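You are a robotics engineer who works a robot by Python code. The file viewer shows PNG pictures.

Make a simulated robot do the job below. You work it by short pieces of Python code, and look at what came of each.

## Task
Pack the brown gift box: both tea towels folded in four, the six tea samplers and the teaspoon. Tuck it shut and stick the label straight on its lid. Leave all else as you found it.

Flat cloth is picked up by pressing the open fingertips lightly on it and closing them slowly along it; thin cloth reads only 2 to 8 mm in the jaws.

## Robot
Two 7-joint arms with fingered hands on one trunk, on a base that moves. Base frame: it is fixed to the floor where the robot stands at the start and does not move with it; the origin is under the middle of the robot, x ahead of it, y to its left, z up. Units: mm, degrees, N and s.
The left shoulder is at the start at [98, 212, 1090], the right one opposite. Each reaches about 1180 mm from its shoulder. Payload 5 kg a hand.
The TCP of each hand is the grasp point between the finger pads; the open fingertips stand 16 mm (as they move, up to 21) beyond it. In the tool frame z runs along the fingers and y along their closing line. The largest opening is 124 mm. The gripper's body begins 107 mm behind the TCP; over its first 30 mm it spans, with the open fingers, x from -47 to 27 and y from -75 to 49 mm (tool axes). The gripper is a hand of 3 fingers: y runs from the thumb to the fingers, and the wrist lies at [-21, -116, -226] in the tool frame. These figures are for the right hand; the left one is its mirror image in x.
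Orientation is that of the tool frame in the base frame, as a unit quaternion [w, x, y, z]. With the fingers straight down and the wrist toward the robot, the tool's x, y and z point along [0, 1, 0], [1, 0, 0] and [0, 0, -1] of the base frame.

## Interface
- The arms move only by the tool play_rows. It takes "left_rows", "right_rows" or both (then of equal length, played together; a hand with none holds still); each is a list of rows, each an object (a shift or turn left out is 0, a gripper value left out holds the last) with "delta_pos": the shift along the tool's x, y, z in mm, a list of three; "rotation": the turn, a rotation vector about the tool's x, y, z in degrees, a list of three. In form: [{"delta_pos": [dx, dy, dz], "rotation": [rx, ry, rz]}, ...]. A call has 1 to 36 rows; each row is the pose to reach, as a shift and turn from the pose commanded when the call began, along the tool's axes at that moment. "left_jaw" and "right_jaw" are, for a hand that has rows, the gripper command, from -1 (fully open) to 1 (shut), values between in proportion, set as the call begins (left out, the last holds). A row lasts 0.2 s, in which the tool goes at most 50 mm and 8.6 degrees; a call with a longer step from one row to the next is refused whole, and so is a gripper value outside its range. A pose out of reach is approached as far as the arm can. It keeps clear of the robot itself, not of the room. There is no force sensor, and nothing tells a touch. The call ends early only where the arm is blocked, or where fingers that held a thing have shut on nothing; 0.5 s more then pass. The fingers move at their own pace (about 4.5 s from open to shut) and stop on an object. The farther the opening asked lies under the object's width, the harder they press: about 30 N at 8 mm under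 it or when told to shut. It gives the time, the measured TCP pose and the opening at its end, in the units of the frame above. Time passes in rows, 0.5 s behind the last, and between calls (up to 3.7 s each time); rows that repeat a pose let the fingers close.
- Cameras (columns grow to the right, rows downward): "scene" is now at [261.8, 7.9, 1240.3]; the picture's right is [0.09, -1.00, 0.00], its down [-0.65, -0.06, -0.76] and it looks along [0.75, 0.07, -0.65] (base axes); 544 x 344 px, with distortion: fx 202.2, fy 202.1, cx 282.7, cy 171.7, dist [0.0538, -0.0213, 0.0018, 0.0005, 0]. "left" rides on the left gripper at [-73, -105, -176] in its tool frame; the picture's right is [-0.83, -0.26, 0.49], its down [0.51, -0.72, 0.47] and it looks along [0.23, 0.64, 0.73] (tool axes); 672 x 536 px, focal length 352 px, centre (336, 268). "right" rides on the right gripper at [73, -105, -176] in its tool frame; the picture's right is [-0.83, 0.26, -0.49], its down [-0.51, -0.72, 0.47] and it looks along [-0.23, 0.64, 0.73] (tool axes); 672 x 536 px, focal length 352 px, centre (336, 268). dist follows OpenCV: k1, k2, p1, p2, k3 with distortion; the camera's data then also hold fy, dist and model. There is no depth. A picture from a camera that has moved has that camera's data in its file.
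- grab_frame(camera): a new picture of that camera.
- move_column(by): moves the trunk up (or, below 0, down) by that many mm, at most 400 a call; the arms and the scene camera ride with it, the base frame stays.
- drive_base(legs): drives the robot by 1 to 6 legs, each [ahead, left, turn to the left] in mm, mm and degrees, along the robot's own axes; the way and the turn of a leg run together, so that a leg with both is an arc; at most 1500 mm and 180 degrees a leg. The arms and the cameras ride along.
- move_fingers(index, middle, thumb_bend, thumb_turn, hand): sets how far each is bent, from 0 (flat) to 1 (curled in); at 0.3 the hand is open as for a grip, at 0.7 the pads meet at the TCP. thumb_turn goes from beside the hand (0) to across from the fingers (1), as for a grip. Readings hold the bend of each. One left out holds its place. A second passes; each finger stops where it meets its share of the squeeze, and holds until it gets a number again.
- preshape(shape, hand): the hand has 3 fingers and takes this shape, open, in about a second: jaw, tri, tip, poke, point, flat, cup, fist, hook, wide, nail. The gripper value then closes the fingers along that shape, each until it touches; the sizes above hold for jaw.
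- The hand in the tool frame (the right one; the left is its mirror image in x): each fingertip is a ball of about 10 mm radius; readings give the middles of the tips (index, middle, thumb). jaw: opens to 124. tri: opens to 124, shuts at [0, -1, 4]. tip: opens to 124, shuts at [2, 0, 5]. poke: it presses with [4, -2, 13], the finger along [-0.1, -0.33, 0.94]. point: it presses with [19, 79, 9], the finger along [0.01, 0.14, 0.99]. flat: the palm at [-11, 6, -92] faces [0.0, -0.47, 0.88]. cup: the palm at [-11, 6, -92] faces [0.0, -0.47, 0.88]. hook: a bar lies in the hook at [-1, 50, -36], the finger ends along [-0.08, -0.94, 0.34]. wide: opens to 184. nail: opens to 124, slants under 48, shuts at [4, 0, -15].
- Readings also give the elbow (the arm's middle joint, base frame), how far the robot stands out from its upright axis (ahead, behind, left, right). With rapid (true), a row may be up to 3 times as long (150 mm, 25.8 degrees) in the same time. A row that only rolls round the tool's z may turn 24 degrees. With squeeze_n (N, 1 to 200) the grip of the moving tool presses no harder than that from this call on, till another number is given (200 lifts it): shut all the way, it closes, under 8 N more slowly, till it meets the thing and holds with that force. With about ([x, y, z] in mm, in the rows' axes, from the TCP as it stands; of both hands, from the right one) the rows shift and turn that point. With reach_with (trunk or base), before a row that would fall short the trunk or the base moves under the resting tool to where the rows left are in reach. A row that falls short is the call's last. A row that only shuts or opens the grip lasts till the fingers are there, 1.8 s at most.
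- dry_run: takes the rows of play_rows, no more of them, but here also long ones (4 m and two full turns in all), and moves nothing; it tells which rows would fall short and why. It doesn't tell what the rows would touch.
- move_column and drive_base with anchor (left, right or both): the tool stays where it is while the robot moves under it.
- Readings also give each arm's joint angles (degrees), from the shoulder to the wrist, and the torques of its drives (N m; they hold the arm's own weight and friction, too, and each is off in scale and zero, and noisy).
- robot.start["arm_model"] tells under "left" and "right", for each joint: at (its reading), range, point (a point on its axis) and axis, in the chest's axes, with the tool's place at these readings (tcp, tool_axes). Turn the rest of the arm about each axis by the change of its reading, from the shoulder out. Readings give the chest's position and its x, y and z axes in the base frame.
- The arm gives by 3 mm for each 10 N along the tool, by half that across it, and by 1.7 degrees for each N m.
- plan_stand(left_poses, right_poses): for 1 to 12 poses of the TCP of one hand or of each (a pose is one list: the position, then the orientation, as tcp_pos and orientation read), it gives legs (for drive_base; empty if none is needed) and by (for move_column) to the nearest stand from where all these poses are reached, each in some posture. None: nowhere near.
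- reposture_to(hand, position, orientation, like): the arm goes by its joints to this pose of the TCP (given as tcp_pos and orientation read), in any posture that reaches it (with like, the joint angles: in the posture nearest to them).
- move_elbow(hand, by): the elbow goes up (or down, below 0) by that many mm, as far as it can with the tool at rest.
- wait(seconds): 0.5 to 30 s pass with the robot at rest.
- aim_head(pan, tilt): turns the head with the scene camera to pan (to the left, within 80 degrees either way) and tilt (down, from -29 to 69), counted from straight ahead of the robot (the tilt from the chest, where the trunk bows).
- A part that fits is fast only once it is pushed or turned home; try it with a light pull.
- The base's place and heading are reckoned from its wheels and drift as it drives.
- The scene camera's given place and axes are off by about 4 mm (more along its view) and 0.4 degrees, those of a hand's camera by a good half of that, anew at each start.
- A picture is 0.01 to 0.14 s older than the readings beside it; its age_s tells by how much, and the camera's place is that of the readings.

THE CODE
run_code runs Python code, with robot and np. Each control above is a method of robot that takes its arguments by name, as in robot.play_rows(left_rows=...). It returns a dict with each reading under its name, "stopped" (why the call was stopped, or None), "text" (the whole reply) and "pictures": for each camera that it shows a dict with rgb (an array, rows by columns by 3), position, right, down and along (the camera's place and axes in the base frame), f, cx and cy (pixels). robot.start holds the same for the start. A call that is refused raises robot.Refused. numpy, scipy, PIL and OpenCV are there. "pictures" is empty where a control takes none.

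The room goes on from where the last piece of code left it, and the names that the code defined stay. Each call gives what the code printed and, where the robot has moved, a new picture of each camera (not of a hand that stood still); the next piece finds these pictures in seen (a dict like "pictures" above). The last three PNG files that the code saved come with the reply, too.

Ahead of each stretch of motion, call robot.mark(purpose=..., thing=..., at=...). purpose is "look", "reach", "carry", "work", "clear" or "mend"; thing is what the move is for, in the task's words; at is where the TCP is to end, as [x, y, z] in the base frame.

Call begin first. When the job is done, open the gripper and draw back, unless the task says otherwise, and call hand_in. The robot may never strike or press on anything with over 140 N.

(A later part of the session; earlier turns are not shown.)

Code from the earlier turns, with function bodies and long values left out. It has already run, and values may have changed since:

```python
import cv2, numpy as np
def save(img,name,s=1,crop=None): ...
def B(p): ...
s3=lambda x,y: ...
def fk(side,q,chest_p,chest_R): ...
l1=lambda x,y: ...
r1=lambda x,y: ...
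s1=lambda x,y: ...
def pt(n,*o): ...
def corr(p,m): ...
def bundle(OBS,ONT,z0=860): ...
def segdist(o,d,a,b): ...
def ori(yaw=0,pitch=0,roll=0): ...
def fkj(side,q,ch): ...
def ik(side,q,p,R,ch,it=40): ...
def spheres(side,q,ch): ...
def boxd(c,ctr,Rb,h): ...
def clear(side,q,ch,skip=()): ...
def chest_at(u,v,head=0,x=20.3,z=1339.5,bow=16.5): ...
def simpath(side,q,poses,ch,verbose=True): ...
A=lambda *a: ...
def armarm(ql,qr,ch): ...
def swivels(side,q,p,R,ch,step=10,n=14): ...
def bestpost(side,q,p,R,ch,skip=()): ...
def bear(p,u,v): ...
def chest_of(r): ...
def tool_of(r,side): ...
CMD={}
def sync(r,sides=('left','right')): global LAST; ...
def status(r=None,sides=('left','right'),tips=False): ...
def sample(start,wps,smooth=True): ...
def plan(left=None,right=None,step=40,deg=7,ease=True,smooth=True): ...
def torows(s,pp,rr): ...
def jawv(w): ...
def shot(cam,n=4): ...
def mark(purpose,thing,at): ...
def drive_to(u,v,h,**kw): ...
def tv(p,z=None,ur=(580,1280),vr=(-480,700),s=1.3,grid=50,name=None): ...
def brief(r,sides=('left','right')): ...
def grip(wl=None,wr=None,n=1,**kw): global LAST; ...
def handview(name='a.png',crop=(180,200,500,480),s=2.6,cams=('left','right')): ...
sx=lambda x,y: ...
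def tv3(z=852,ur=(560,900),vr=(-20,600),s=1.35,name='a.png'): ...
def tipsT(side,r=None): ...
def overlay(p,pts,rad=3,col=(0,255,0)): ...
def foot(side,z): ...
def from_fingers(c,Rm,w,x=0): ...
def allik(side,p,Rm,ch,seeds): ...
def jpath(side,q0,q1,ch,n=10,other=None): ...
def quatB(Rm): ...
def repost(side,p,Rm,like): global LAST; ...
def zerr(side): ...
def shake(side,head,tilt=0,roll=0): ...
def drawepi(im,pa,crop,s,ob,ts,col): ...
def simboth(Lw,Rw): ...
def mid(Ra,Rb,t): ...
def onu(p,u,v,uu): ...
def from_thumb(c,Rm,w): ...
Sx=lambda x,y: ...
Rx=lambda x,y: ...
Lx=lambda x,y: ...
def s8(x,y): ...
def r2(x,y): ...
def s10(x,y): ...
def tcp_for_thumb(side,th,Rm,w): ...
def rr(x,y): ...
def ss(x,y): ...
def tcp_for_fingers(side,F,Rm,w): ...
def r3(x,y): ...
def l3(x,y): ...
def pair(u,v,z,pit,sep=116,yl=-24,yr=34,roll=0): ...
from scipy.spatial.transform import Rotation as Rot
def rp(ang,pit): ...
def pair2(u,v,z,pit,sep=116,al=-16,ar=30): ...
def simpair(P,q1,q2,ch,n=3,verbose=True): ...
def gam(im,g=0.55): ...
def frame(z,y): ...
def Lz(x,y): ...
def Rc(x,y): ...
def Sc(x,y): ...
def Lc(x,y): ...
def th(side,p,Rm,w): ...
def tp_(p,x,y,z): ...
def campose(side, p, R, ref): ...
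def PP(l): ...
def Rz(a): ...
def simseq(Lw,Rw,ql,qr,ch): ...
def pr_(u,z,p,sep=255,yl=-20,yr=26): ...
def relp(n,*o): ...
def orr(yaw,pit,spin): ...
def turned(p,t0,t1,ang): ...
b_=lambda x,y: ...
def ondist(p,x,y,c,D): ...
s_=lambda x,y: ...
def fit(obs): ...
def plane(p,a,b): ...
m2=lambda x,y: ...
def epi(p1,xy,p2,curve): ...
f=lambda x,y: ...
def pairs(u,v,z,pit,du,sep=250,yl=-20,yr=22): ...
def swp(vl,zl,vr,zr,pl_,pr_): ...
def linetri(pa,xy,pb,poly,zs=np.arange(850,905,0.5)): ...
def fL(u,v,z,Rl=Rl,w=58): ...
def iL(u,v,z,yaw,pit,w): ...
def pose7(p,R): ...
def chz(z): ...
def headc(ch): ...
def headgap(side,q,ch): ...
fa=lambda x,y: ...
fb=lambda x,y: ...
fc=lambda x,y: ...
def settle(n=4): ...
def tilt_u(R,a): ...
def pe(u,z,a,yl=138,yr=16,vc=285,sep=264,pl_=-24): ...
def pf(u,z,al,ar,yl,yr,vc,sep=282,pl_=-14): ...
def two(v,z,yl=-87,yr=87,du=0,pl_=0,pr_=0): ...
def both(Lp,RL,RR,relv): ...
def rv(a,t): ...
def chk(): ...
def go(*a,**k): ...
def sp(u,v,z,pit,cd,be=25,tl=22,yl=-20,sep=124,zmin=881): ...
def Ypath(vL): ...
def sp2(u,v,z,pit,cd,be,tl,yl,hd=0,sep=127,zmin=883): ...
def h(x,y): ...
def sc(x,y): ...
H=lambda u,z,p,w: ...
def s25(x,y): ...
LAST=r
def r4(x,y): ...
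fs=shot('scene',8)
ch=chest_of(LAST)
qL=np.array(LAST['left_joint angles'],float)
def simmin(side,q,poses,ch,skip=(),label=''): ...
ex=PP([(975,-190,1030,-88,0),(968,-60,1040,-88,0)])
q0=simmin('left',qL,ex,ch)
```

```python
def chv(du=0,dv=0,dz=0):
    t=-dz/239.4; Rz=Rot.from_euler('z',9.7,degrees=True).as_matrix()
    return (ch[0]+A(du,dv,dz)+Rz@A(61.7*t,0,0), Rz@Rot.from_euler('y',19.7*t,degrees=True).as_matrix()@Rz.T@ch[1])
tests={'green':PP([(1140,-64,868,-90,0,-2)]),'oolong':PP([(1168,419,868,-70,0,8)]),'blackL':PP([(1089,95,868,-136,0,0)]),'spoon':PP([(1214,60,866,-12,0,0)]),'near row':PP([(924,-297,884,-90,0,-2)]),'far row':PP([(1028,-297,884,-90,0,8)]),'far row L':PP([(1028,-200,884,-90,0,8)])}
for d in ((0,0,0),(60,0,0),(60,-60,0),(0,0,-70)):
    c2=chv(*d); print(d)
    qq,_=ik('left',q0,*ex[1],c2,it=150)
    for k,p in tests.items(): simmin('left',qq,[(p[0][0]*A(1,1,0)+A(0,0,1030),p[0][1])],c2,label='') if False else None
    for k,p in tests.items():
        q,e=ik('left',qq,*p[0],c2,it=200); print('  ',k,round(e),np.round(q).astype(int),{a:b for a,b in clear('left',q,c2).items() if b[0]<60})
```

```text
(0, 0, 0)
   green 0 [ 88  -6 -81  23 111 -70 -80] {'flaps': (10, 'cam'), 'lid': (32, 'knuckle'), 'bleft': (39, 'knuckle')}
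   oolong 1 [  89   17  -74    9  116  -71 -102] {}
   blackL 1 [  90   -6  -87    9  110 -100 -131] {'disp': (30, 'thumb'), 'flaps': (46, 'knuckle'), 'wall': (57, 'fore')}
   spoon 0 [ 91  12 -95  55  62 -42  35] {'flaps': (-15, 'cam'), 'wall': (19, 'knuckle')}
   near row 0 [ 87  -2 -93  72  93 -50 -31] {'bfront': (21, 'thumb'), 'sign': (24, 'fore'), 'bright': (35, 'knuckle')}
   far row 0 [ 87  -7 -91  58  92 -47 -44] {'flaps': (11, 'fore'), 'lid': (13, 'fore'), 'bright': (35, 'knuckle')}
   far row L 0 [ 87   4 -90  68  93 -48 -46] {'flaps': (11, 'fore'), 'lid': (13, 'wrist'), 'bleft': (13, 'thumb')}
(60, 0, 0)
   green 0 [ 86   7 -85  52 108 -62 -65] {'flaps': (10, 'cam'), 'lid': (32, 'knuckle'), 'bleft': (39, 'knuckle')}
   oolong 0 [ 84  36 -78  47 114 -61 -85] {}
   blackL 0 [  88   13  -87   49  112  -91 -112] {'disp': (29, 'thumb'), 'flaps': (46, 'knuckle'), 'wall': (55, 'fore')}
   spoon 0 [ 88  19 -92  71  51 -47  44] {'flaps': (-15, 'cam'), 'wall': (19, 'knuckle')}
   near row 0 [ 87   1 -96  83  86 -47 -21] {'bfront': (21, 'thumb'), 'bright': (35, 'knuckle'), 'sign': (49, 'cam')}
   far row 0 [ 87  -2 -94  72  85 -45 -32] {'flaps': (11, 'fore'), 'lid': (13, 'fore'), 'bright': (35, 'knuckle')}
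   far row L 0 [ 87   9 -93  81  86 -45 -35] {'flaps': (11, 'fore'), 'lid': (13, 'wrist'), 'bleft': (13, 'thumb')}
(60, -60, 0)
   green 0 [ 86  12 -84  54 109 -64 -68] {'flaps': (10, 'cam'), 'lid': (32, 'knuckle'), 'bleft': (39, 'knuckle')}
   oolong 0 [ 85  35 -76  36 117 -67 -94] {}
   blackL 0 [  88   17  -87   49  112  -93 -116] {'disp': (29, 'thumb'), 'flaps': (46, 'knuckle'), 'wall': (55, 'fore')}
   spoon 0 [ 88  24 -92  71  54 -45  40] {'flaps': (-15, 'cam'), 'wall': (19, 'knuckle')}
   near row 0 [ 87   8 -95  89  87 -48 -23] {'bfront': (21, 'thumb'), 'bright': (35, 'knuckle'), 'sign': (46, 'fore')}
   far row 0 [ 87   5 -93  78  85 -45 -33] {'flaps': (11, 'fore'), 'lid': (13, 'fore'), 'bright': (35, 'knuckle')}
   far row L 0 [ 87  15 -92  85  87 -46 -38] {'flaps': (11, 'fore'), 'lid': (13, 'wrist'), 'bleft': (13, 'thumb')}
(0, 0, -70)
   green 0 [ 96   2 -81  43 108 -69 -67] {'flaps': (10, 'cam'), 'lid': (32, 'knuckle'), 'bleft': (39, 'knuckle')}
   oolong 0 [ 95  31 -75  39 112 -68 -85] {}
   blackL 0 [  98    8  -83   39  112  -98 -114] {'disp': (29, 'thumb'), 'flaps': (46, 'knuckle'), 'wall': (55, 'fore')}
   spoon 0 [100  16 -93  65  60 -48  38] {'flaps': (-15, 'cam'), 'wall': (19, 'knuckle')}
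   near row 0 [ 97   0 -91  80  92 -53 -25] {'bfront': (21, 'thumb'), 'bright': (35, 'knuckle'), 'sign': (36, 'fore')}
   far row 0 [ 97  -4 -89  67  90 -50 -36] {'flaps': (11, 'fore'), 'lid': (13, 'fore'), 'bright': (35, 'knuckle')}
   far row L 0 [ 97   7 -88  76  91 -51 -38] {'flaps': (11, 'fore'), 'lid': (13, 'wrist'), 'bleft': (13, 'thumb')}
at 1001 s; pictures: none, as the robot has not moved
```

```python
for d in ((60,-60,0),(60,-110,0)):
    c2=chv(*d); print(d)
    qq,_=ik('left',q0,*ex[1],c2,it=150)
    simmin('left',qq,PP([(900,150,1030,-55,0),(790,480,970,-10,0),(749,557,868,5,0)]),c2,label='mint');
    simmin('left',qq,PP([(960,150,1030,-75,0,4),(1020,370,980,-70,0,8),(1036,405,868,-70,0,8)]),c2,label='rooibos');
    simmin('left',qq,PP([(960,150,1030,-75,0,4),(1120,390,990,-70,0,8),(1168,419,868,-70,0,8)]),c2,label='oolong');
    print(clear('right',LAST['right_joint angles'],c2))
Pc=PP([(975,-190,1030,-88,0),(960,-40,1035,-80,0),(870,70,1010,-48,0),(745,55,965,-5,2),(700,18,920,11,2,-2)])
simmin('left',qL,Pc+PP([(697,15,868,12,2,-2)]),ch,label='chai'); go(left=Pc,dry=True);
```

```text
(60, -60, 0)
mint [ 900  150 1030] err 0 q [ 94  63 -88 121  87 -49  -8] elb [ 534  564 1291] {}
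mint [790 480 970] err 0 q [ 87  96 -92 118  77 -35   8] elb [ 268  593 1341] {'fence': (39, 'elbow')}
mint [749 557 868] err 0 q [  83   96 -101  111   56  -23   32] elb [ 263  592 1338] {'fence': (48, 'elbow')}
rooibos [ 960  150 1030] err 0 q [ 93  55 -84 108 101 -56 -40] elb [ 588  537 1277] {}
rooibos [1020  370  980] err 0 q [ 88  61 -80  86 112 -58 -68] elb [ 539  558 1264] {}
rooibos [1036  405  868] err 0 q [ 80  56 -81  74 115 -55 -80] elb [ 562  537 1217] {'disp': (53, 'knuckle')}
oolong [ 960  150 1030] err 0 q [ 93  55 -84 108 101 -56 -40] elb [ 588  537 1277] {}
oolong [1120  390  990] err 0 q [ 90  49 -79  65 114 -65 -75] elb [ 630  507 1256] {}
oolong [1168  419  868] err 0 q [ 85  35 -77  36 117 -66 -94] elb [ 700  426 1201] {}
{'flaps': (222, 'knuckle'), 'lid': (255, 'knuckle'), 'wall': (286, 'knuckle')}
(60, -110, 0)
mint [ 900  150 1030] err 0 q [ 93  67 -86 118  92 -50 -17] elb [ 501  526 1293] {}
mint [790 480 970] err 0 q [ 86  96 -91 112  87 -34  -4] elb [ 263  542 1344] {}
mint [749 557 868] err 0 q [ 81  96 -99 105  72 -20  16] elb [ 264  542 1339] {}
rooibos [ 960  150 1030] err 0 q [ 92  59 -82 105 105 -58 -46] elb [ 562  500 1277] {}
rooibos [1020  370  980] err 0 q [ 87  62 -79  81 115 -61 -74] elb [ 533  511 1264] {}
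rooibos [1036  405  868] err 0 q [ 80  56 -79  67 118 -59 -86] elb [ 561  487 1216] {'disp': (53, 'knuckle')}
oolong [ 960  150 1030] err 0 q [ 92  59 -82 105 105 -58 -46] elb [ 562  500 1277] {}
oolong [1120  390  990] err 0 q [ 90  48 -78  58 116 -69 -81] elb [ 631  456 1257] {}
oolong [1168  419  868] err 0 q [  87   29  -76   18  119  -73 -105] elb [ 733  337 1207] {}
{'flaps': (252, 'knuckle'), 'wall': (286, 'knuckle'), 'lid': (299, 'knuckle')}
chai [ 975 -190 1030] err 0 q [ 96   9 -87  81  99 -57 -31] elb [ 755  301 1263] {'lid': (37, 'fore'), 'flaps': (39, 'wrist')}
chai [ 960  -40 1035] err 0 q [ 96  27 -87  95  97 -55 -27] elb [ 698  434 1270] {'lid': (53, 'wrist'), 'flaps': (56, 'wrist')}
chai [ 870   70 1010] err 0 q [ 96  46 -93 120  66 -50  23] elb [ 592  554 1279] {}
chai [745  55 965] err 0 q [ 82  42 -93 141  26 -88  85] elb [ 589  529 1186] {}
chai [700  18 920] err 0 q [  73   33  -96  141   16 -106  102] elb [ 608  464 1109] {'sign': (46, 'knuckle')}
chai [697  15 868] err 0 q [  70   32 -100  137   10 -103  104] elb [ 594  460 1087] {'sign': (36, 'palm')}
20 rows: every row is in reach
at 1001 s; pictures: scene
```

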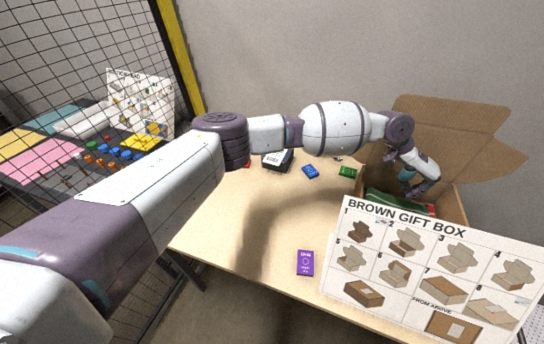

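```python
mark('reach','chai sampler',A(697,15,868))
r=go(left=Pc,wl=94,step=36,deg=7)
fs=shot('scene',4);fl=shot('left');fr=shot('right')
save(gam(fl['rgb'],0.8),'l.png',1.5);save(gam(fr['rgb'],0.6),'r.png',4,crop=(150,160,350,380));save(gam(fs['rgb'],0.8),'s.png',2.5)
```

```text
t 1005.5 stopped None base [297.2, 28.3, 21.2] chest [ 312.5  -30.2 1343.8]
left tcp [698.8  18.5 920.6] err [-1.2  0.5  0.6] [-0.1 -0.  -0.2] w 93.0 elb [ 604.   464.9 1102.8] q [  72.   33.  -95.  141.   15. -106.  101.] {'sign': (46, 'knuckle'), 'bfront': (173, 'knuckle'), 'bleft': (173, 'knuckle')}
at 1005 s; pictures: scene, left, l.png, r.png, s.png
```

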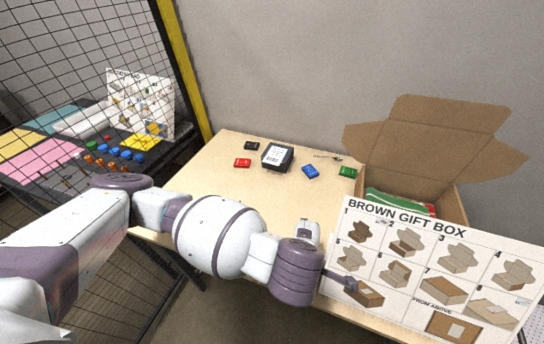

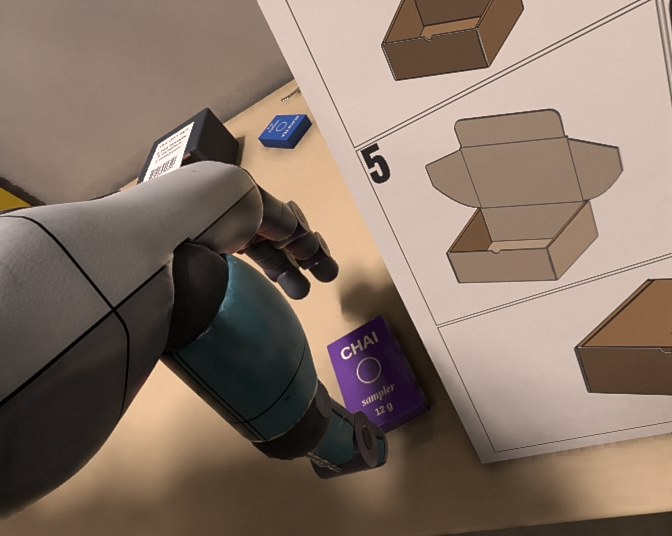

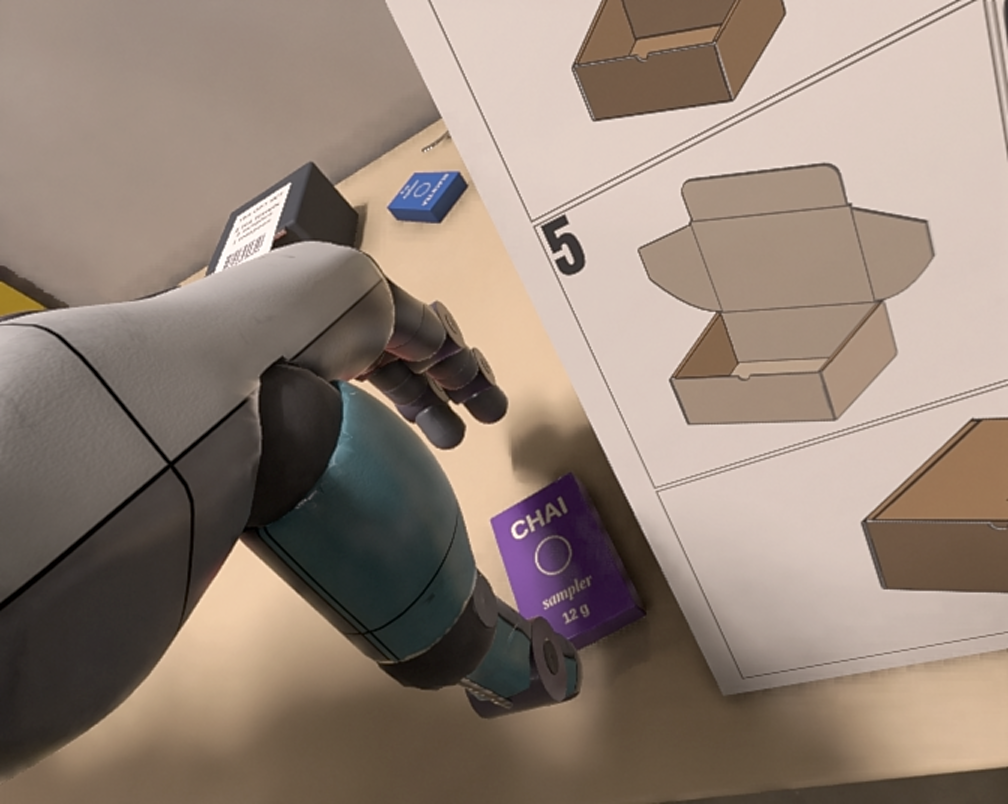

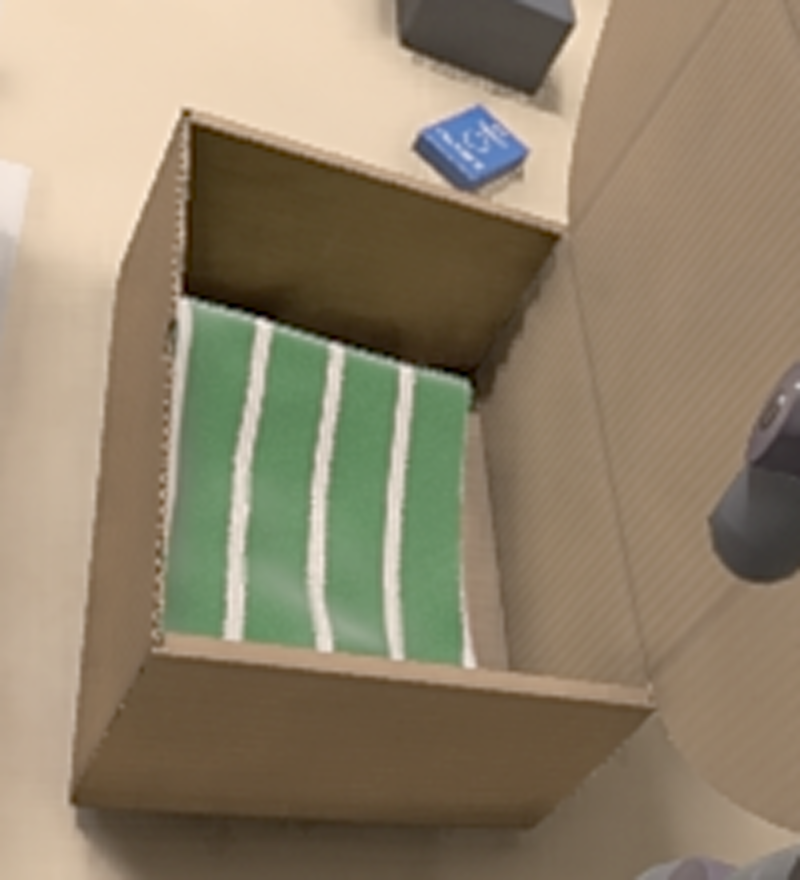

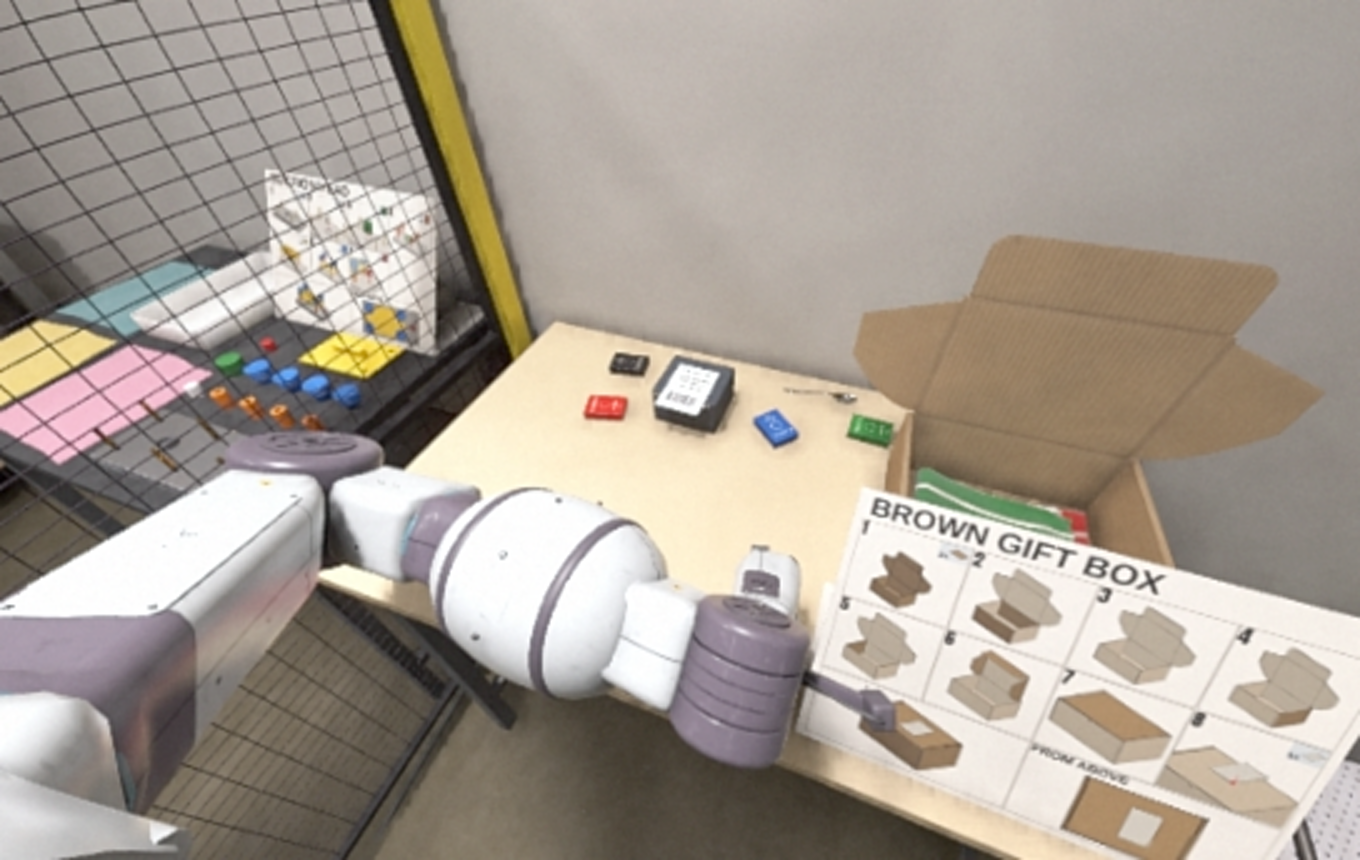

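```python
fs0=shot('scene',8)
save(gam(fl['rgb'],0.6),'l.png',6,crop=(315,300,445,445))
tv(fs0,870,ur=(960,1280),vr=(-160,500),s=2,name='t.png')
for z in (868,872):
    c=[tp_(fl,*h(*xy),z) for xy in ((491,520),(572,473),(637,606))]
    print(z,np.round(c,1),np.linalg.norm(c[1]-c[0]),np.linalg.norm(c[2]-c[1]),(c[0]+c[2])/2,np.degrees(np.arctan2(*(c[1]-c[2])[1::-1])))
print('bottom',np.round(tp_(fl,*h(646,613),850),1))
```

```text
868 [[728.  51. 868.]
 [739.   3. 868.]
 [670. -14. 868.]] 49.24428900898052 71.06335201775947 [699.   18.5 868. ] 13.840695491655623
872 [[725.  49. 872.]
 [737.   2. 872.]
 [668. -15. 872.]] 48.507731342539614 71.06335201775947 [696.5  17.  872. ] 13.840695491655623
bottom [671. -13. 850.]
at 1005 s; pictures: l.png, t.png
```

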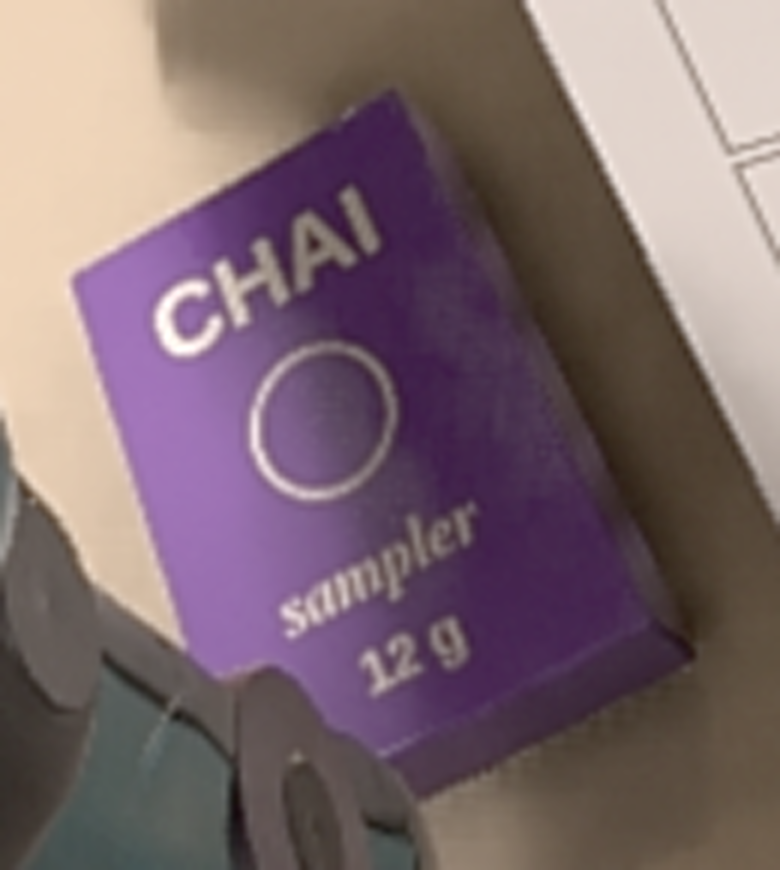

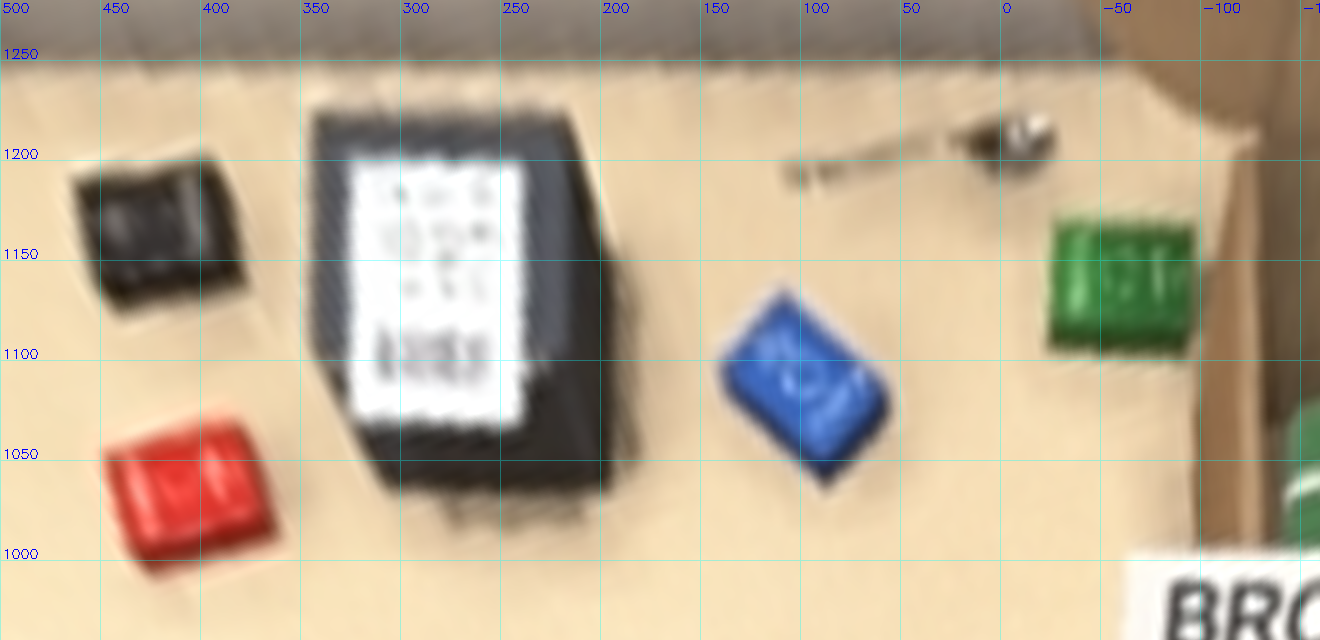

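```python
def pick(c,yaw,roll=0,pit=0,z=867.5,w=58):
    R=ori(yaw,pit,roll); p=A(c[0],c[1],z)-2*R[:,0]*A(1,1,0)
    r=go(left=[(p+A(0,0,22),R),(p,R)],step=16,quiet=True)
    r=go(left=[(p,R)],wl=w,hold=4,squeeze_n=10)
    print(tipsT('left')); return p,R
p,R=pick((699.5,19),13.8,roll=-2)
fl=shot('left'); save(gam(fl['rgb'],0.7),'l.png',3,crop=(230,180,530,500))
```

```text
t 1008.9 stopped None base [297.2, 28.3, 21.2] chest [ 312.6  -30.5 1343.7]
left tcp [699.4  17.4 868.4] err [-0.6  0.4  0.9] [-0.2 -0.1 -0.3] w 66.1 elb [ 590.1  462.4 1083.1] q [  69.   33.  -97.  137.   13. -103.  104.] {'sign': (38, 'palm'), 'bfront': (168, 'knuckle'), 'bleft': (168, 'knuckle')}
[[741.2  18.  864.1]
 [738.2  41.4 864. ]
 [656.7   7.3 865.5]]
at 1009 s; pictures: scene, left, l.png
```

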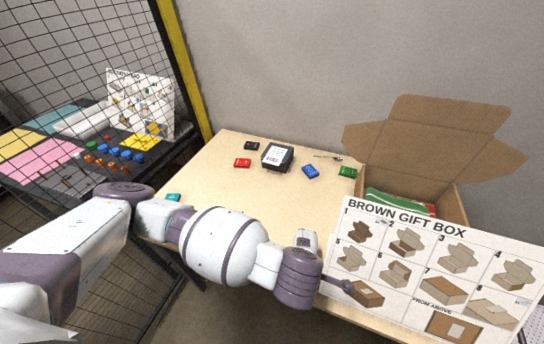

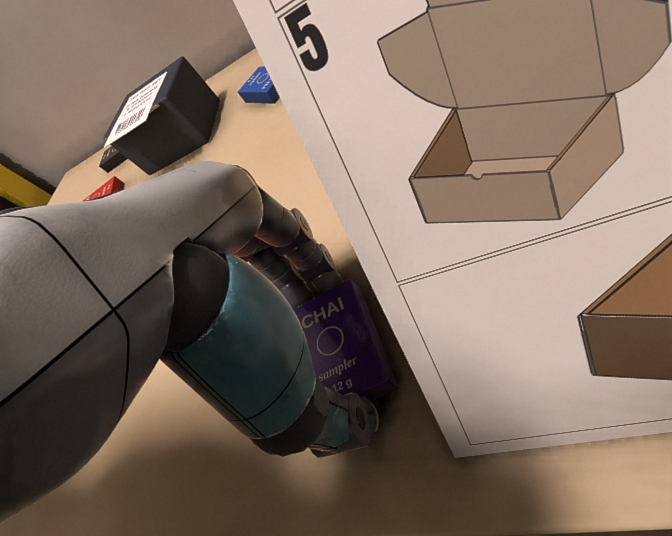

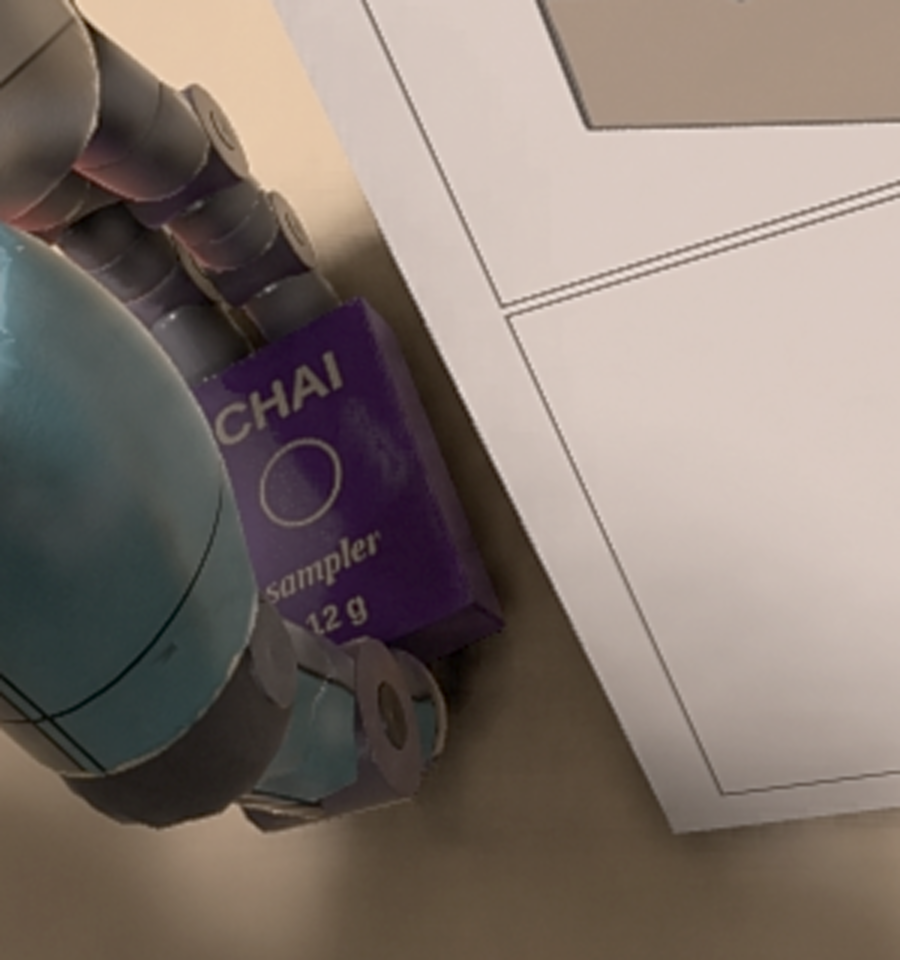

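```python
def inbox(u,v,roll,yaw=-90,z=885):
    R=ori(yaw,0,roll); p=A(u-2,v,z)
    return [(A(min(max(u,950),985),-170,1030),ori(yaw+2,0,roll*.6)),(p+A(3 if u<950 else (-5 if u>1000 else 0),8 if v<-250 else -2,70),R),(p+A(0,0,20),R),(p,R)]
qL=np.array(LAST['left_joint angles'],float)
path=PP([(701,20,920,12,2,-2),(750,58,972,-6,2),(870,70,1015,-48,0),(950,-40,1038,-80,0)])+inbox(928,-297,-1)
simmin('left',qL,path,ch)
mark('carry','chai sampler',path[-1][0])
r=go(left=path[:-1],step=36,deg=7,quiet=True)
r=go(left=path[-1:],step=10,ease=False)
fl=shot('left');fr=shot('right')
save(gam(fl['rgb'],0.6),'l.png',1.5);save(gam(fr['rgb'],0.6),'r.png',4,crop=(150,160,350,380))
```

```text
[701  20 920] err 0 q [  72   33  -95  141   15 -107  102] elb [ 605  463 1104] {'sign': (43, 'palm')}
 [750  58 972] err 0 q [ 82  43 -92 141  27 -87  83] elb [ 586  533 1190] {'sign': (56, 'knuckle')}
 [ 870   70 1015] err 0 q [ 97  46 -93 120  67 -50  23] elb [ 593  555 1285] {}
 [ 950  -40 1038] err 0 q [ 99  28 -90  96  99 -53 -26] elb [ 697  440 1286] {}
 [ 950 -170 1030] err 0 q [ 98  13 -90  87 100 -55 -29] elb [ 748  330 1276] {}
 [ 929 -289  955] err 0 q [ 93   0 -94  77  96 -50 -28] elb [ 763  223 1235] {'sign': (43, 'cam'), 'bfront': (55, 'knuckle')}
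 [ 926 -297  905] err 0 q [ 90  -1 -95  74  95 -48 -30] elb [ 757  209 1207] {'sign': (35, 'fore'), 'bfront': (24, 'knuckle'), 'bright': (37, 'knuckle')}
 [ 926 -297  885] err 0 q [ 89  -2 -96  73  94 -47 -31] elb [ 753  206 1196] {'bfront': (21, 'thumb'), 'sign': (27, 'fore'), 'bright': (35, 'knuckle')}
t 1015.2 stopped None base [297.2, 28.3, 21.2] chest [ 312.4  -30.8 1344.5]
left tcp [ 924.9 -297.3  885.7] err [-1.1 -0.3  0.7] [-0.  -0.1 -0.2] w 65.4 elb [ 751.1  206.3 1188. ] q [ 88.  -2. -94.  73.  93. -48. -31.] {'bfront': (21, 'thumb'), 'sign': (25, 'fore'), 'bright': (35, 'knuckle')}
at 1015 s; pictures: scene, left, l.png, r.png
```

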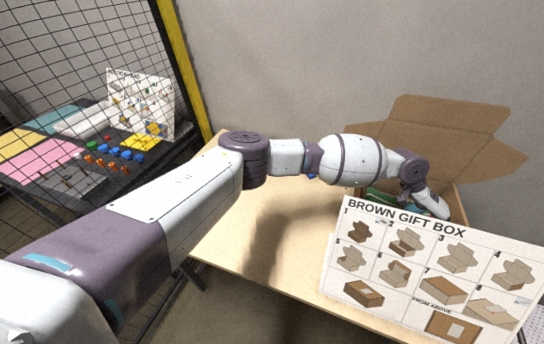

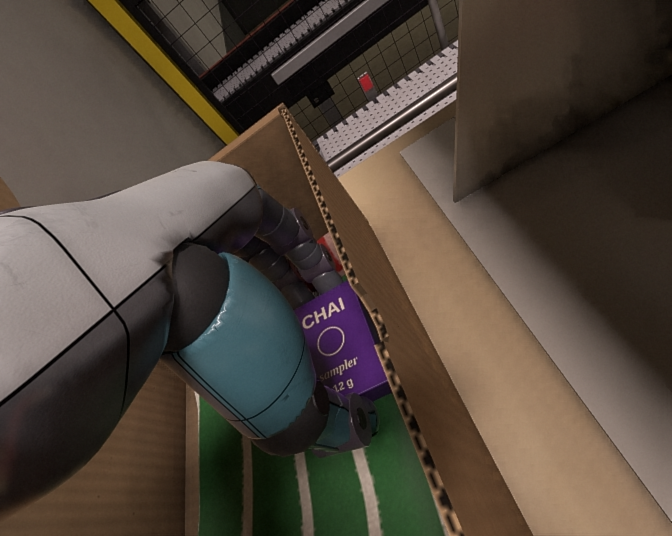

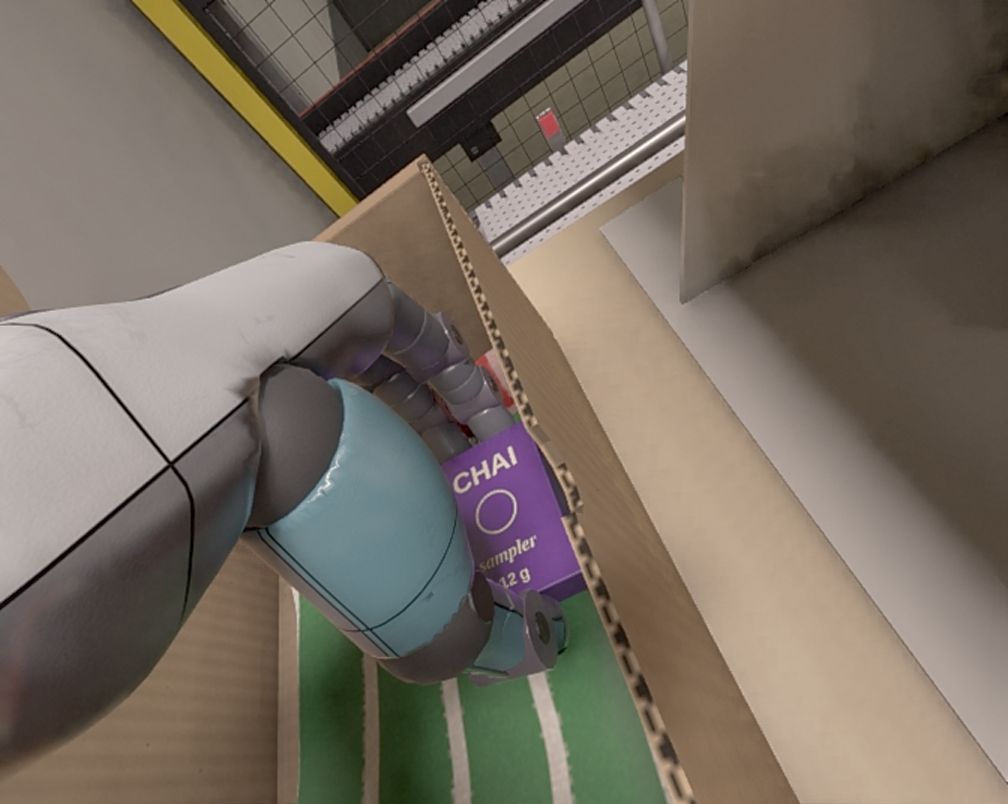

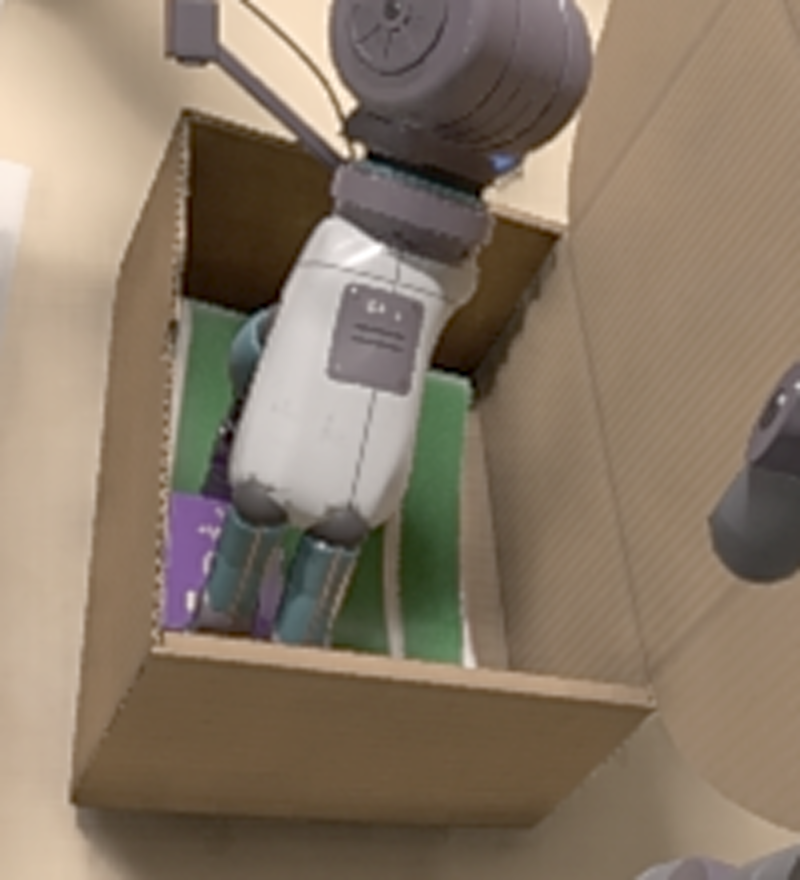

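```python
def release(w=81):
    p,R=CMD['left']
    r=go(left=[(p,R)],wl=w,hold=2,quiet=True); return p,R
mark('clear','chai sampler',A(935,150,1020))
p,R=release()
r=go(left=[(p+A(0,0,30),R),(p+A(6,12,95),R)]+PP([(945,-170,1030,-89,0),(940,0,1035,-88,0),(935,150,1020,-88,0)]),step=36,quiet=True)
mark('reach','green tea sampler',A(1005,65,1020))
r=robot.drive_base(legs=[[55,-95,0]],anchor='right'); LAST=r; sync(r); status(r)
ch=chest_of(LAST)
fs=shot('scene',6);fl=shot('left');fr=shot('right')
save(gam(fl['rgb'],0.8),'l.png',1.5);save(gam(fr['rgb'],0.6),'r.png',3,crop=(120,100,400,380));save(gam(fs['rgb'],0.8),'s.png',2.5)
```

```text
t 1023.5 stopped None base [381.5, -41.8, 21.1] chest [ 381.2 -113.9 1344.5]
left tcp [1004.    66.6 1020.3] err [0. 0. 0.] [0. 0. 0.] w 81.0 elb [ 675.7  456.3 1264.9] q [ 94.  44. -84.  96. 110. -64. -52.] {'flaps': (47, 'knuckle'), 'lid': (134, 'knuckle'), 'bleft': (160, 'knuckle')}
right tcp [ 902.5 -580.5 1267.3] err [0. 0. 0.] [0. 0. 0.] w 49.9 elb [ 458.5 -795.5 1283.8] q [ 144.  104. -105.  107.  125.  -82.  -46.] {'flaps': (228, 'knuckle'), 'lid': (237, 'knuckle'), 'sign': (255, 'knuckle')}
at 1023 s; pictures: scene, left, l.png, r.png, s.png
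```

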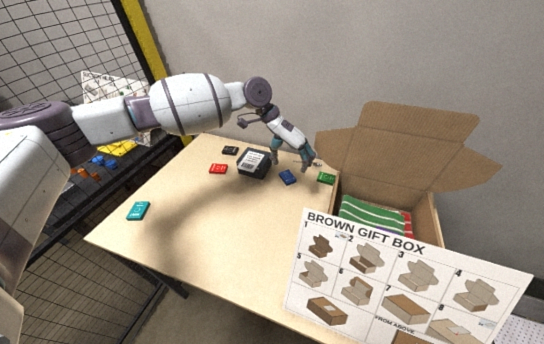

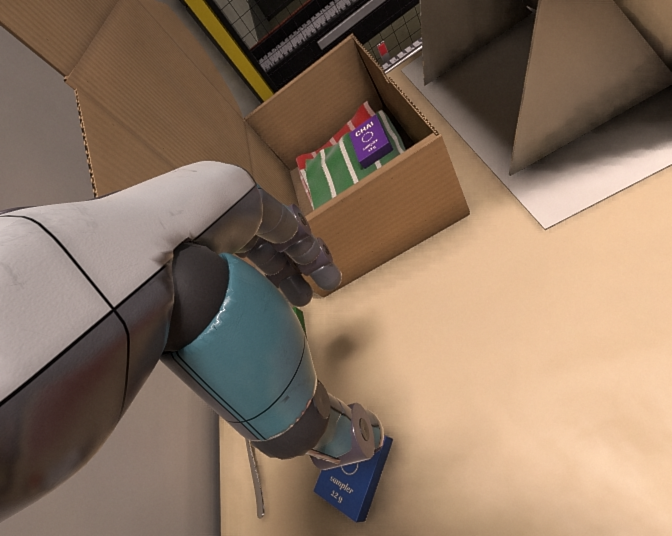

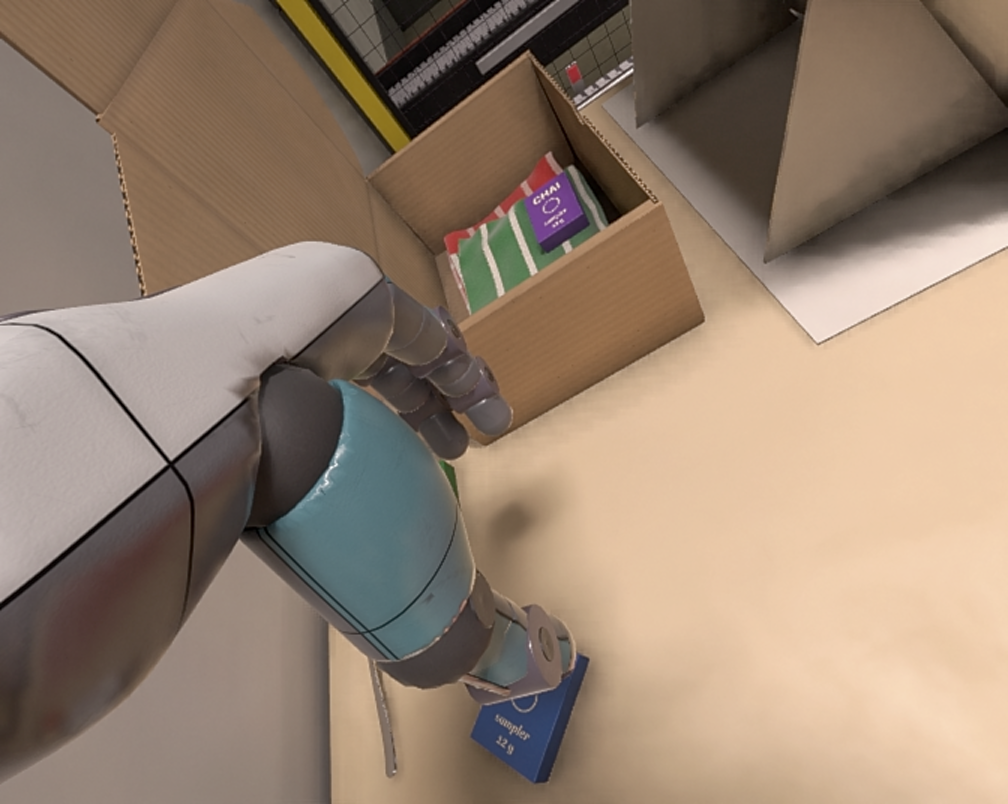

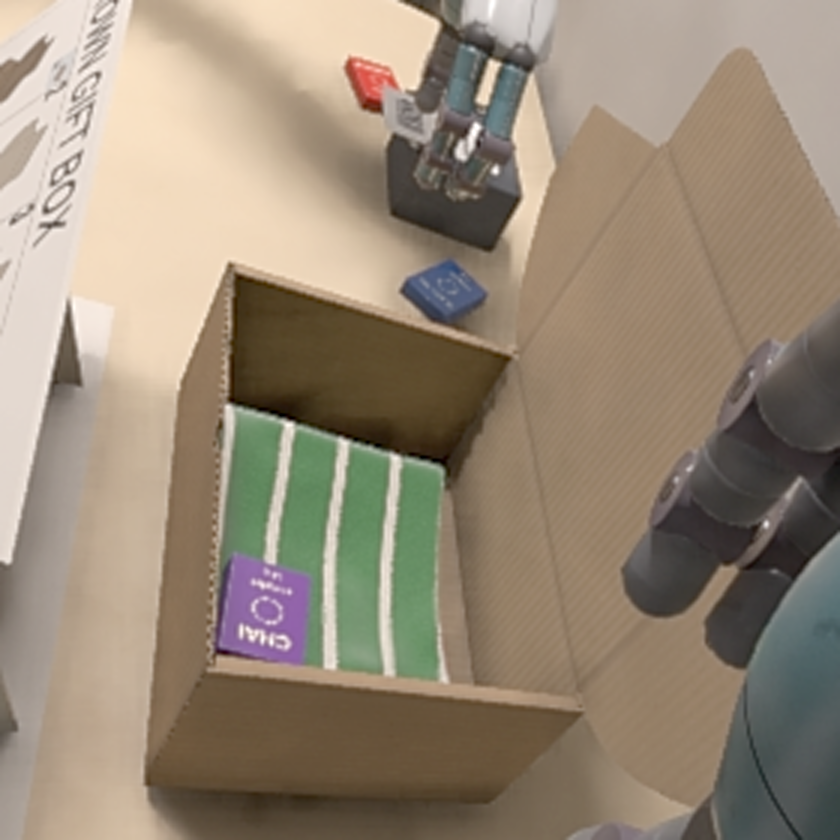

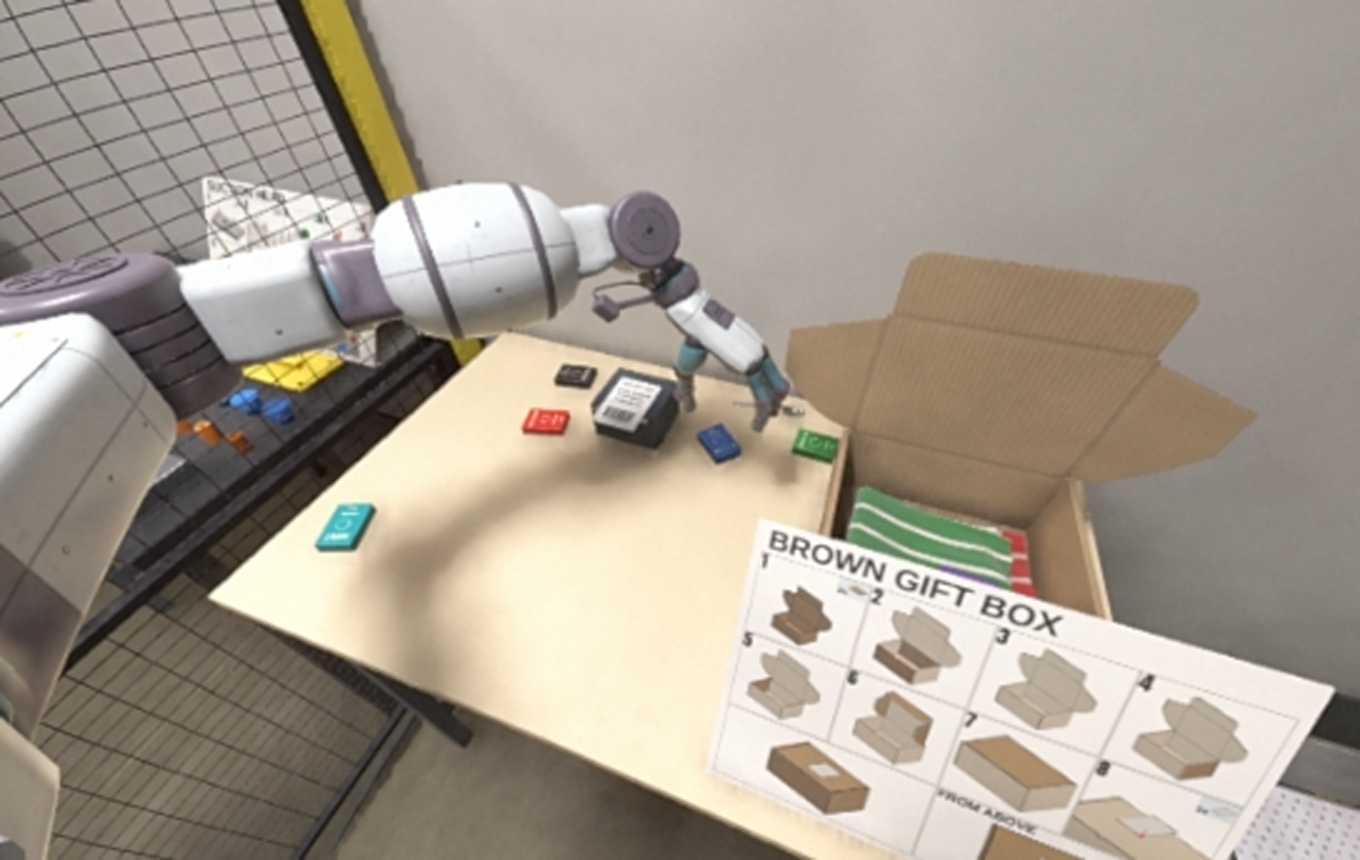

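```python
print('FL bot',np.round(tp_(fl,*h(704,320),850)),'BL bot',np.round(tp_(fl,*h(486,446),850)),'FL top',np.round(tp_(fl,*h(662,205),974)),'FR top',np.round(tp_(fl,*h(529,52),974)),'BR top',np.round(tp_(fl,*h(367,177),974)))
print('chai',[np.round(tp_(fl,*h(*xy),886)) for xy in ((523,197),(566,173),(584,214),(540,239))])
print('black',[np.round(tp_(fl,*h(*xy),868)) for xy in ((471,735),(536,780))],np.round(tp_(fl,*h(589,657),850)),np.round(tp_(fl,*h(547,781),850)))
print('spoon',np.round(tp_(fl,*h(392,775),853)),np.round(tp_(fl,*h(375,662),855)))
qL=np.array(LAST['left_joint angles'],float)
Pb=PP([(1050,100,975,-115,0,2),(1088,97,925,-135,0,3)])
simmin('left',qL,Pb+PP([(1089,95,868,-136,0,3)]),ch)
mark('reach','black tea sampler',A(1089,95,868))
r=go(left=Pb,wl=94,step=30,deg=7)
fl=shot('left');save(gam(fl['rgb'],0.7),'l.png',3,crop=(230,180,530,500))
```

```text
FL bot [ 870. -104.  850.] BL bot [1074.  -99.  850.] FL top [871. -98. 974.] FR top [ 873. -391.  974.] BR top [1072. -387.  974.]
chai [array([ 946., -332.,  886.]), array([ 898., -324.,  886.]), array([ 904., -251.,  886.]), array([ 950., -256.,  886.])]
black [array([1126.,  106.,  868.]), array([1090.,  138.,  868.])] [1043.   86.  850.] [1092.  139.  850.]
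spoon [1200.  108.  853.] [1206.   34.  855.]
 [1050  100  975] err 0 q [ 91  35 -83  77 116 -81 -88] elb [ 721  405 1240] {'flaps': (45, 'knuckle')}
 [1088   97  925] err 0 q [  90   24  -85   59  114  -92 -112] elb [ 769  330 1223] {'flaps': (46, 'knuckle')}
 [1089   95  868] err 0 q [  87   22  -86   54  113  -91 -117] elb [ 772  310 1197] {'disp': (26, 'thumb'), 'flaps': (45, 'knuckle')}
t 1025.5 stopped None base [381.6, -41.9, 21.1] chest [ 382.  -114.4 1344.4]
left tcp [1088.5   96.9  924.4] err [ 0.5 -0.1 -0.6] [-0.1  0.3 -0.2] w 93.4 elb [ 769.7  328.  1219.9] q [  90.   24.  -84.   59.  114.  -93. -112.] {'flaps': (47, 'knuckle'), 'wall': (64, 'fore'), 'disp': (65, 'thumb')}
at 1025 s; pictures: scene, left, l.png
```

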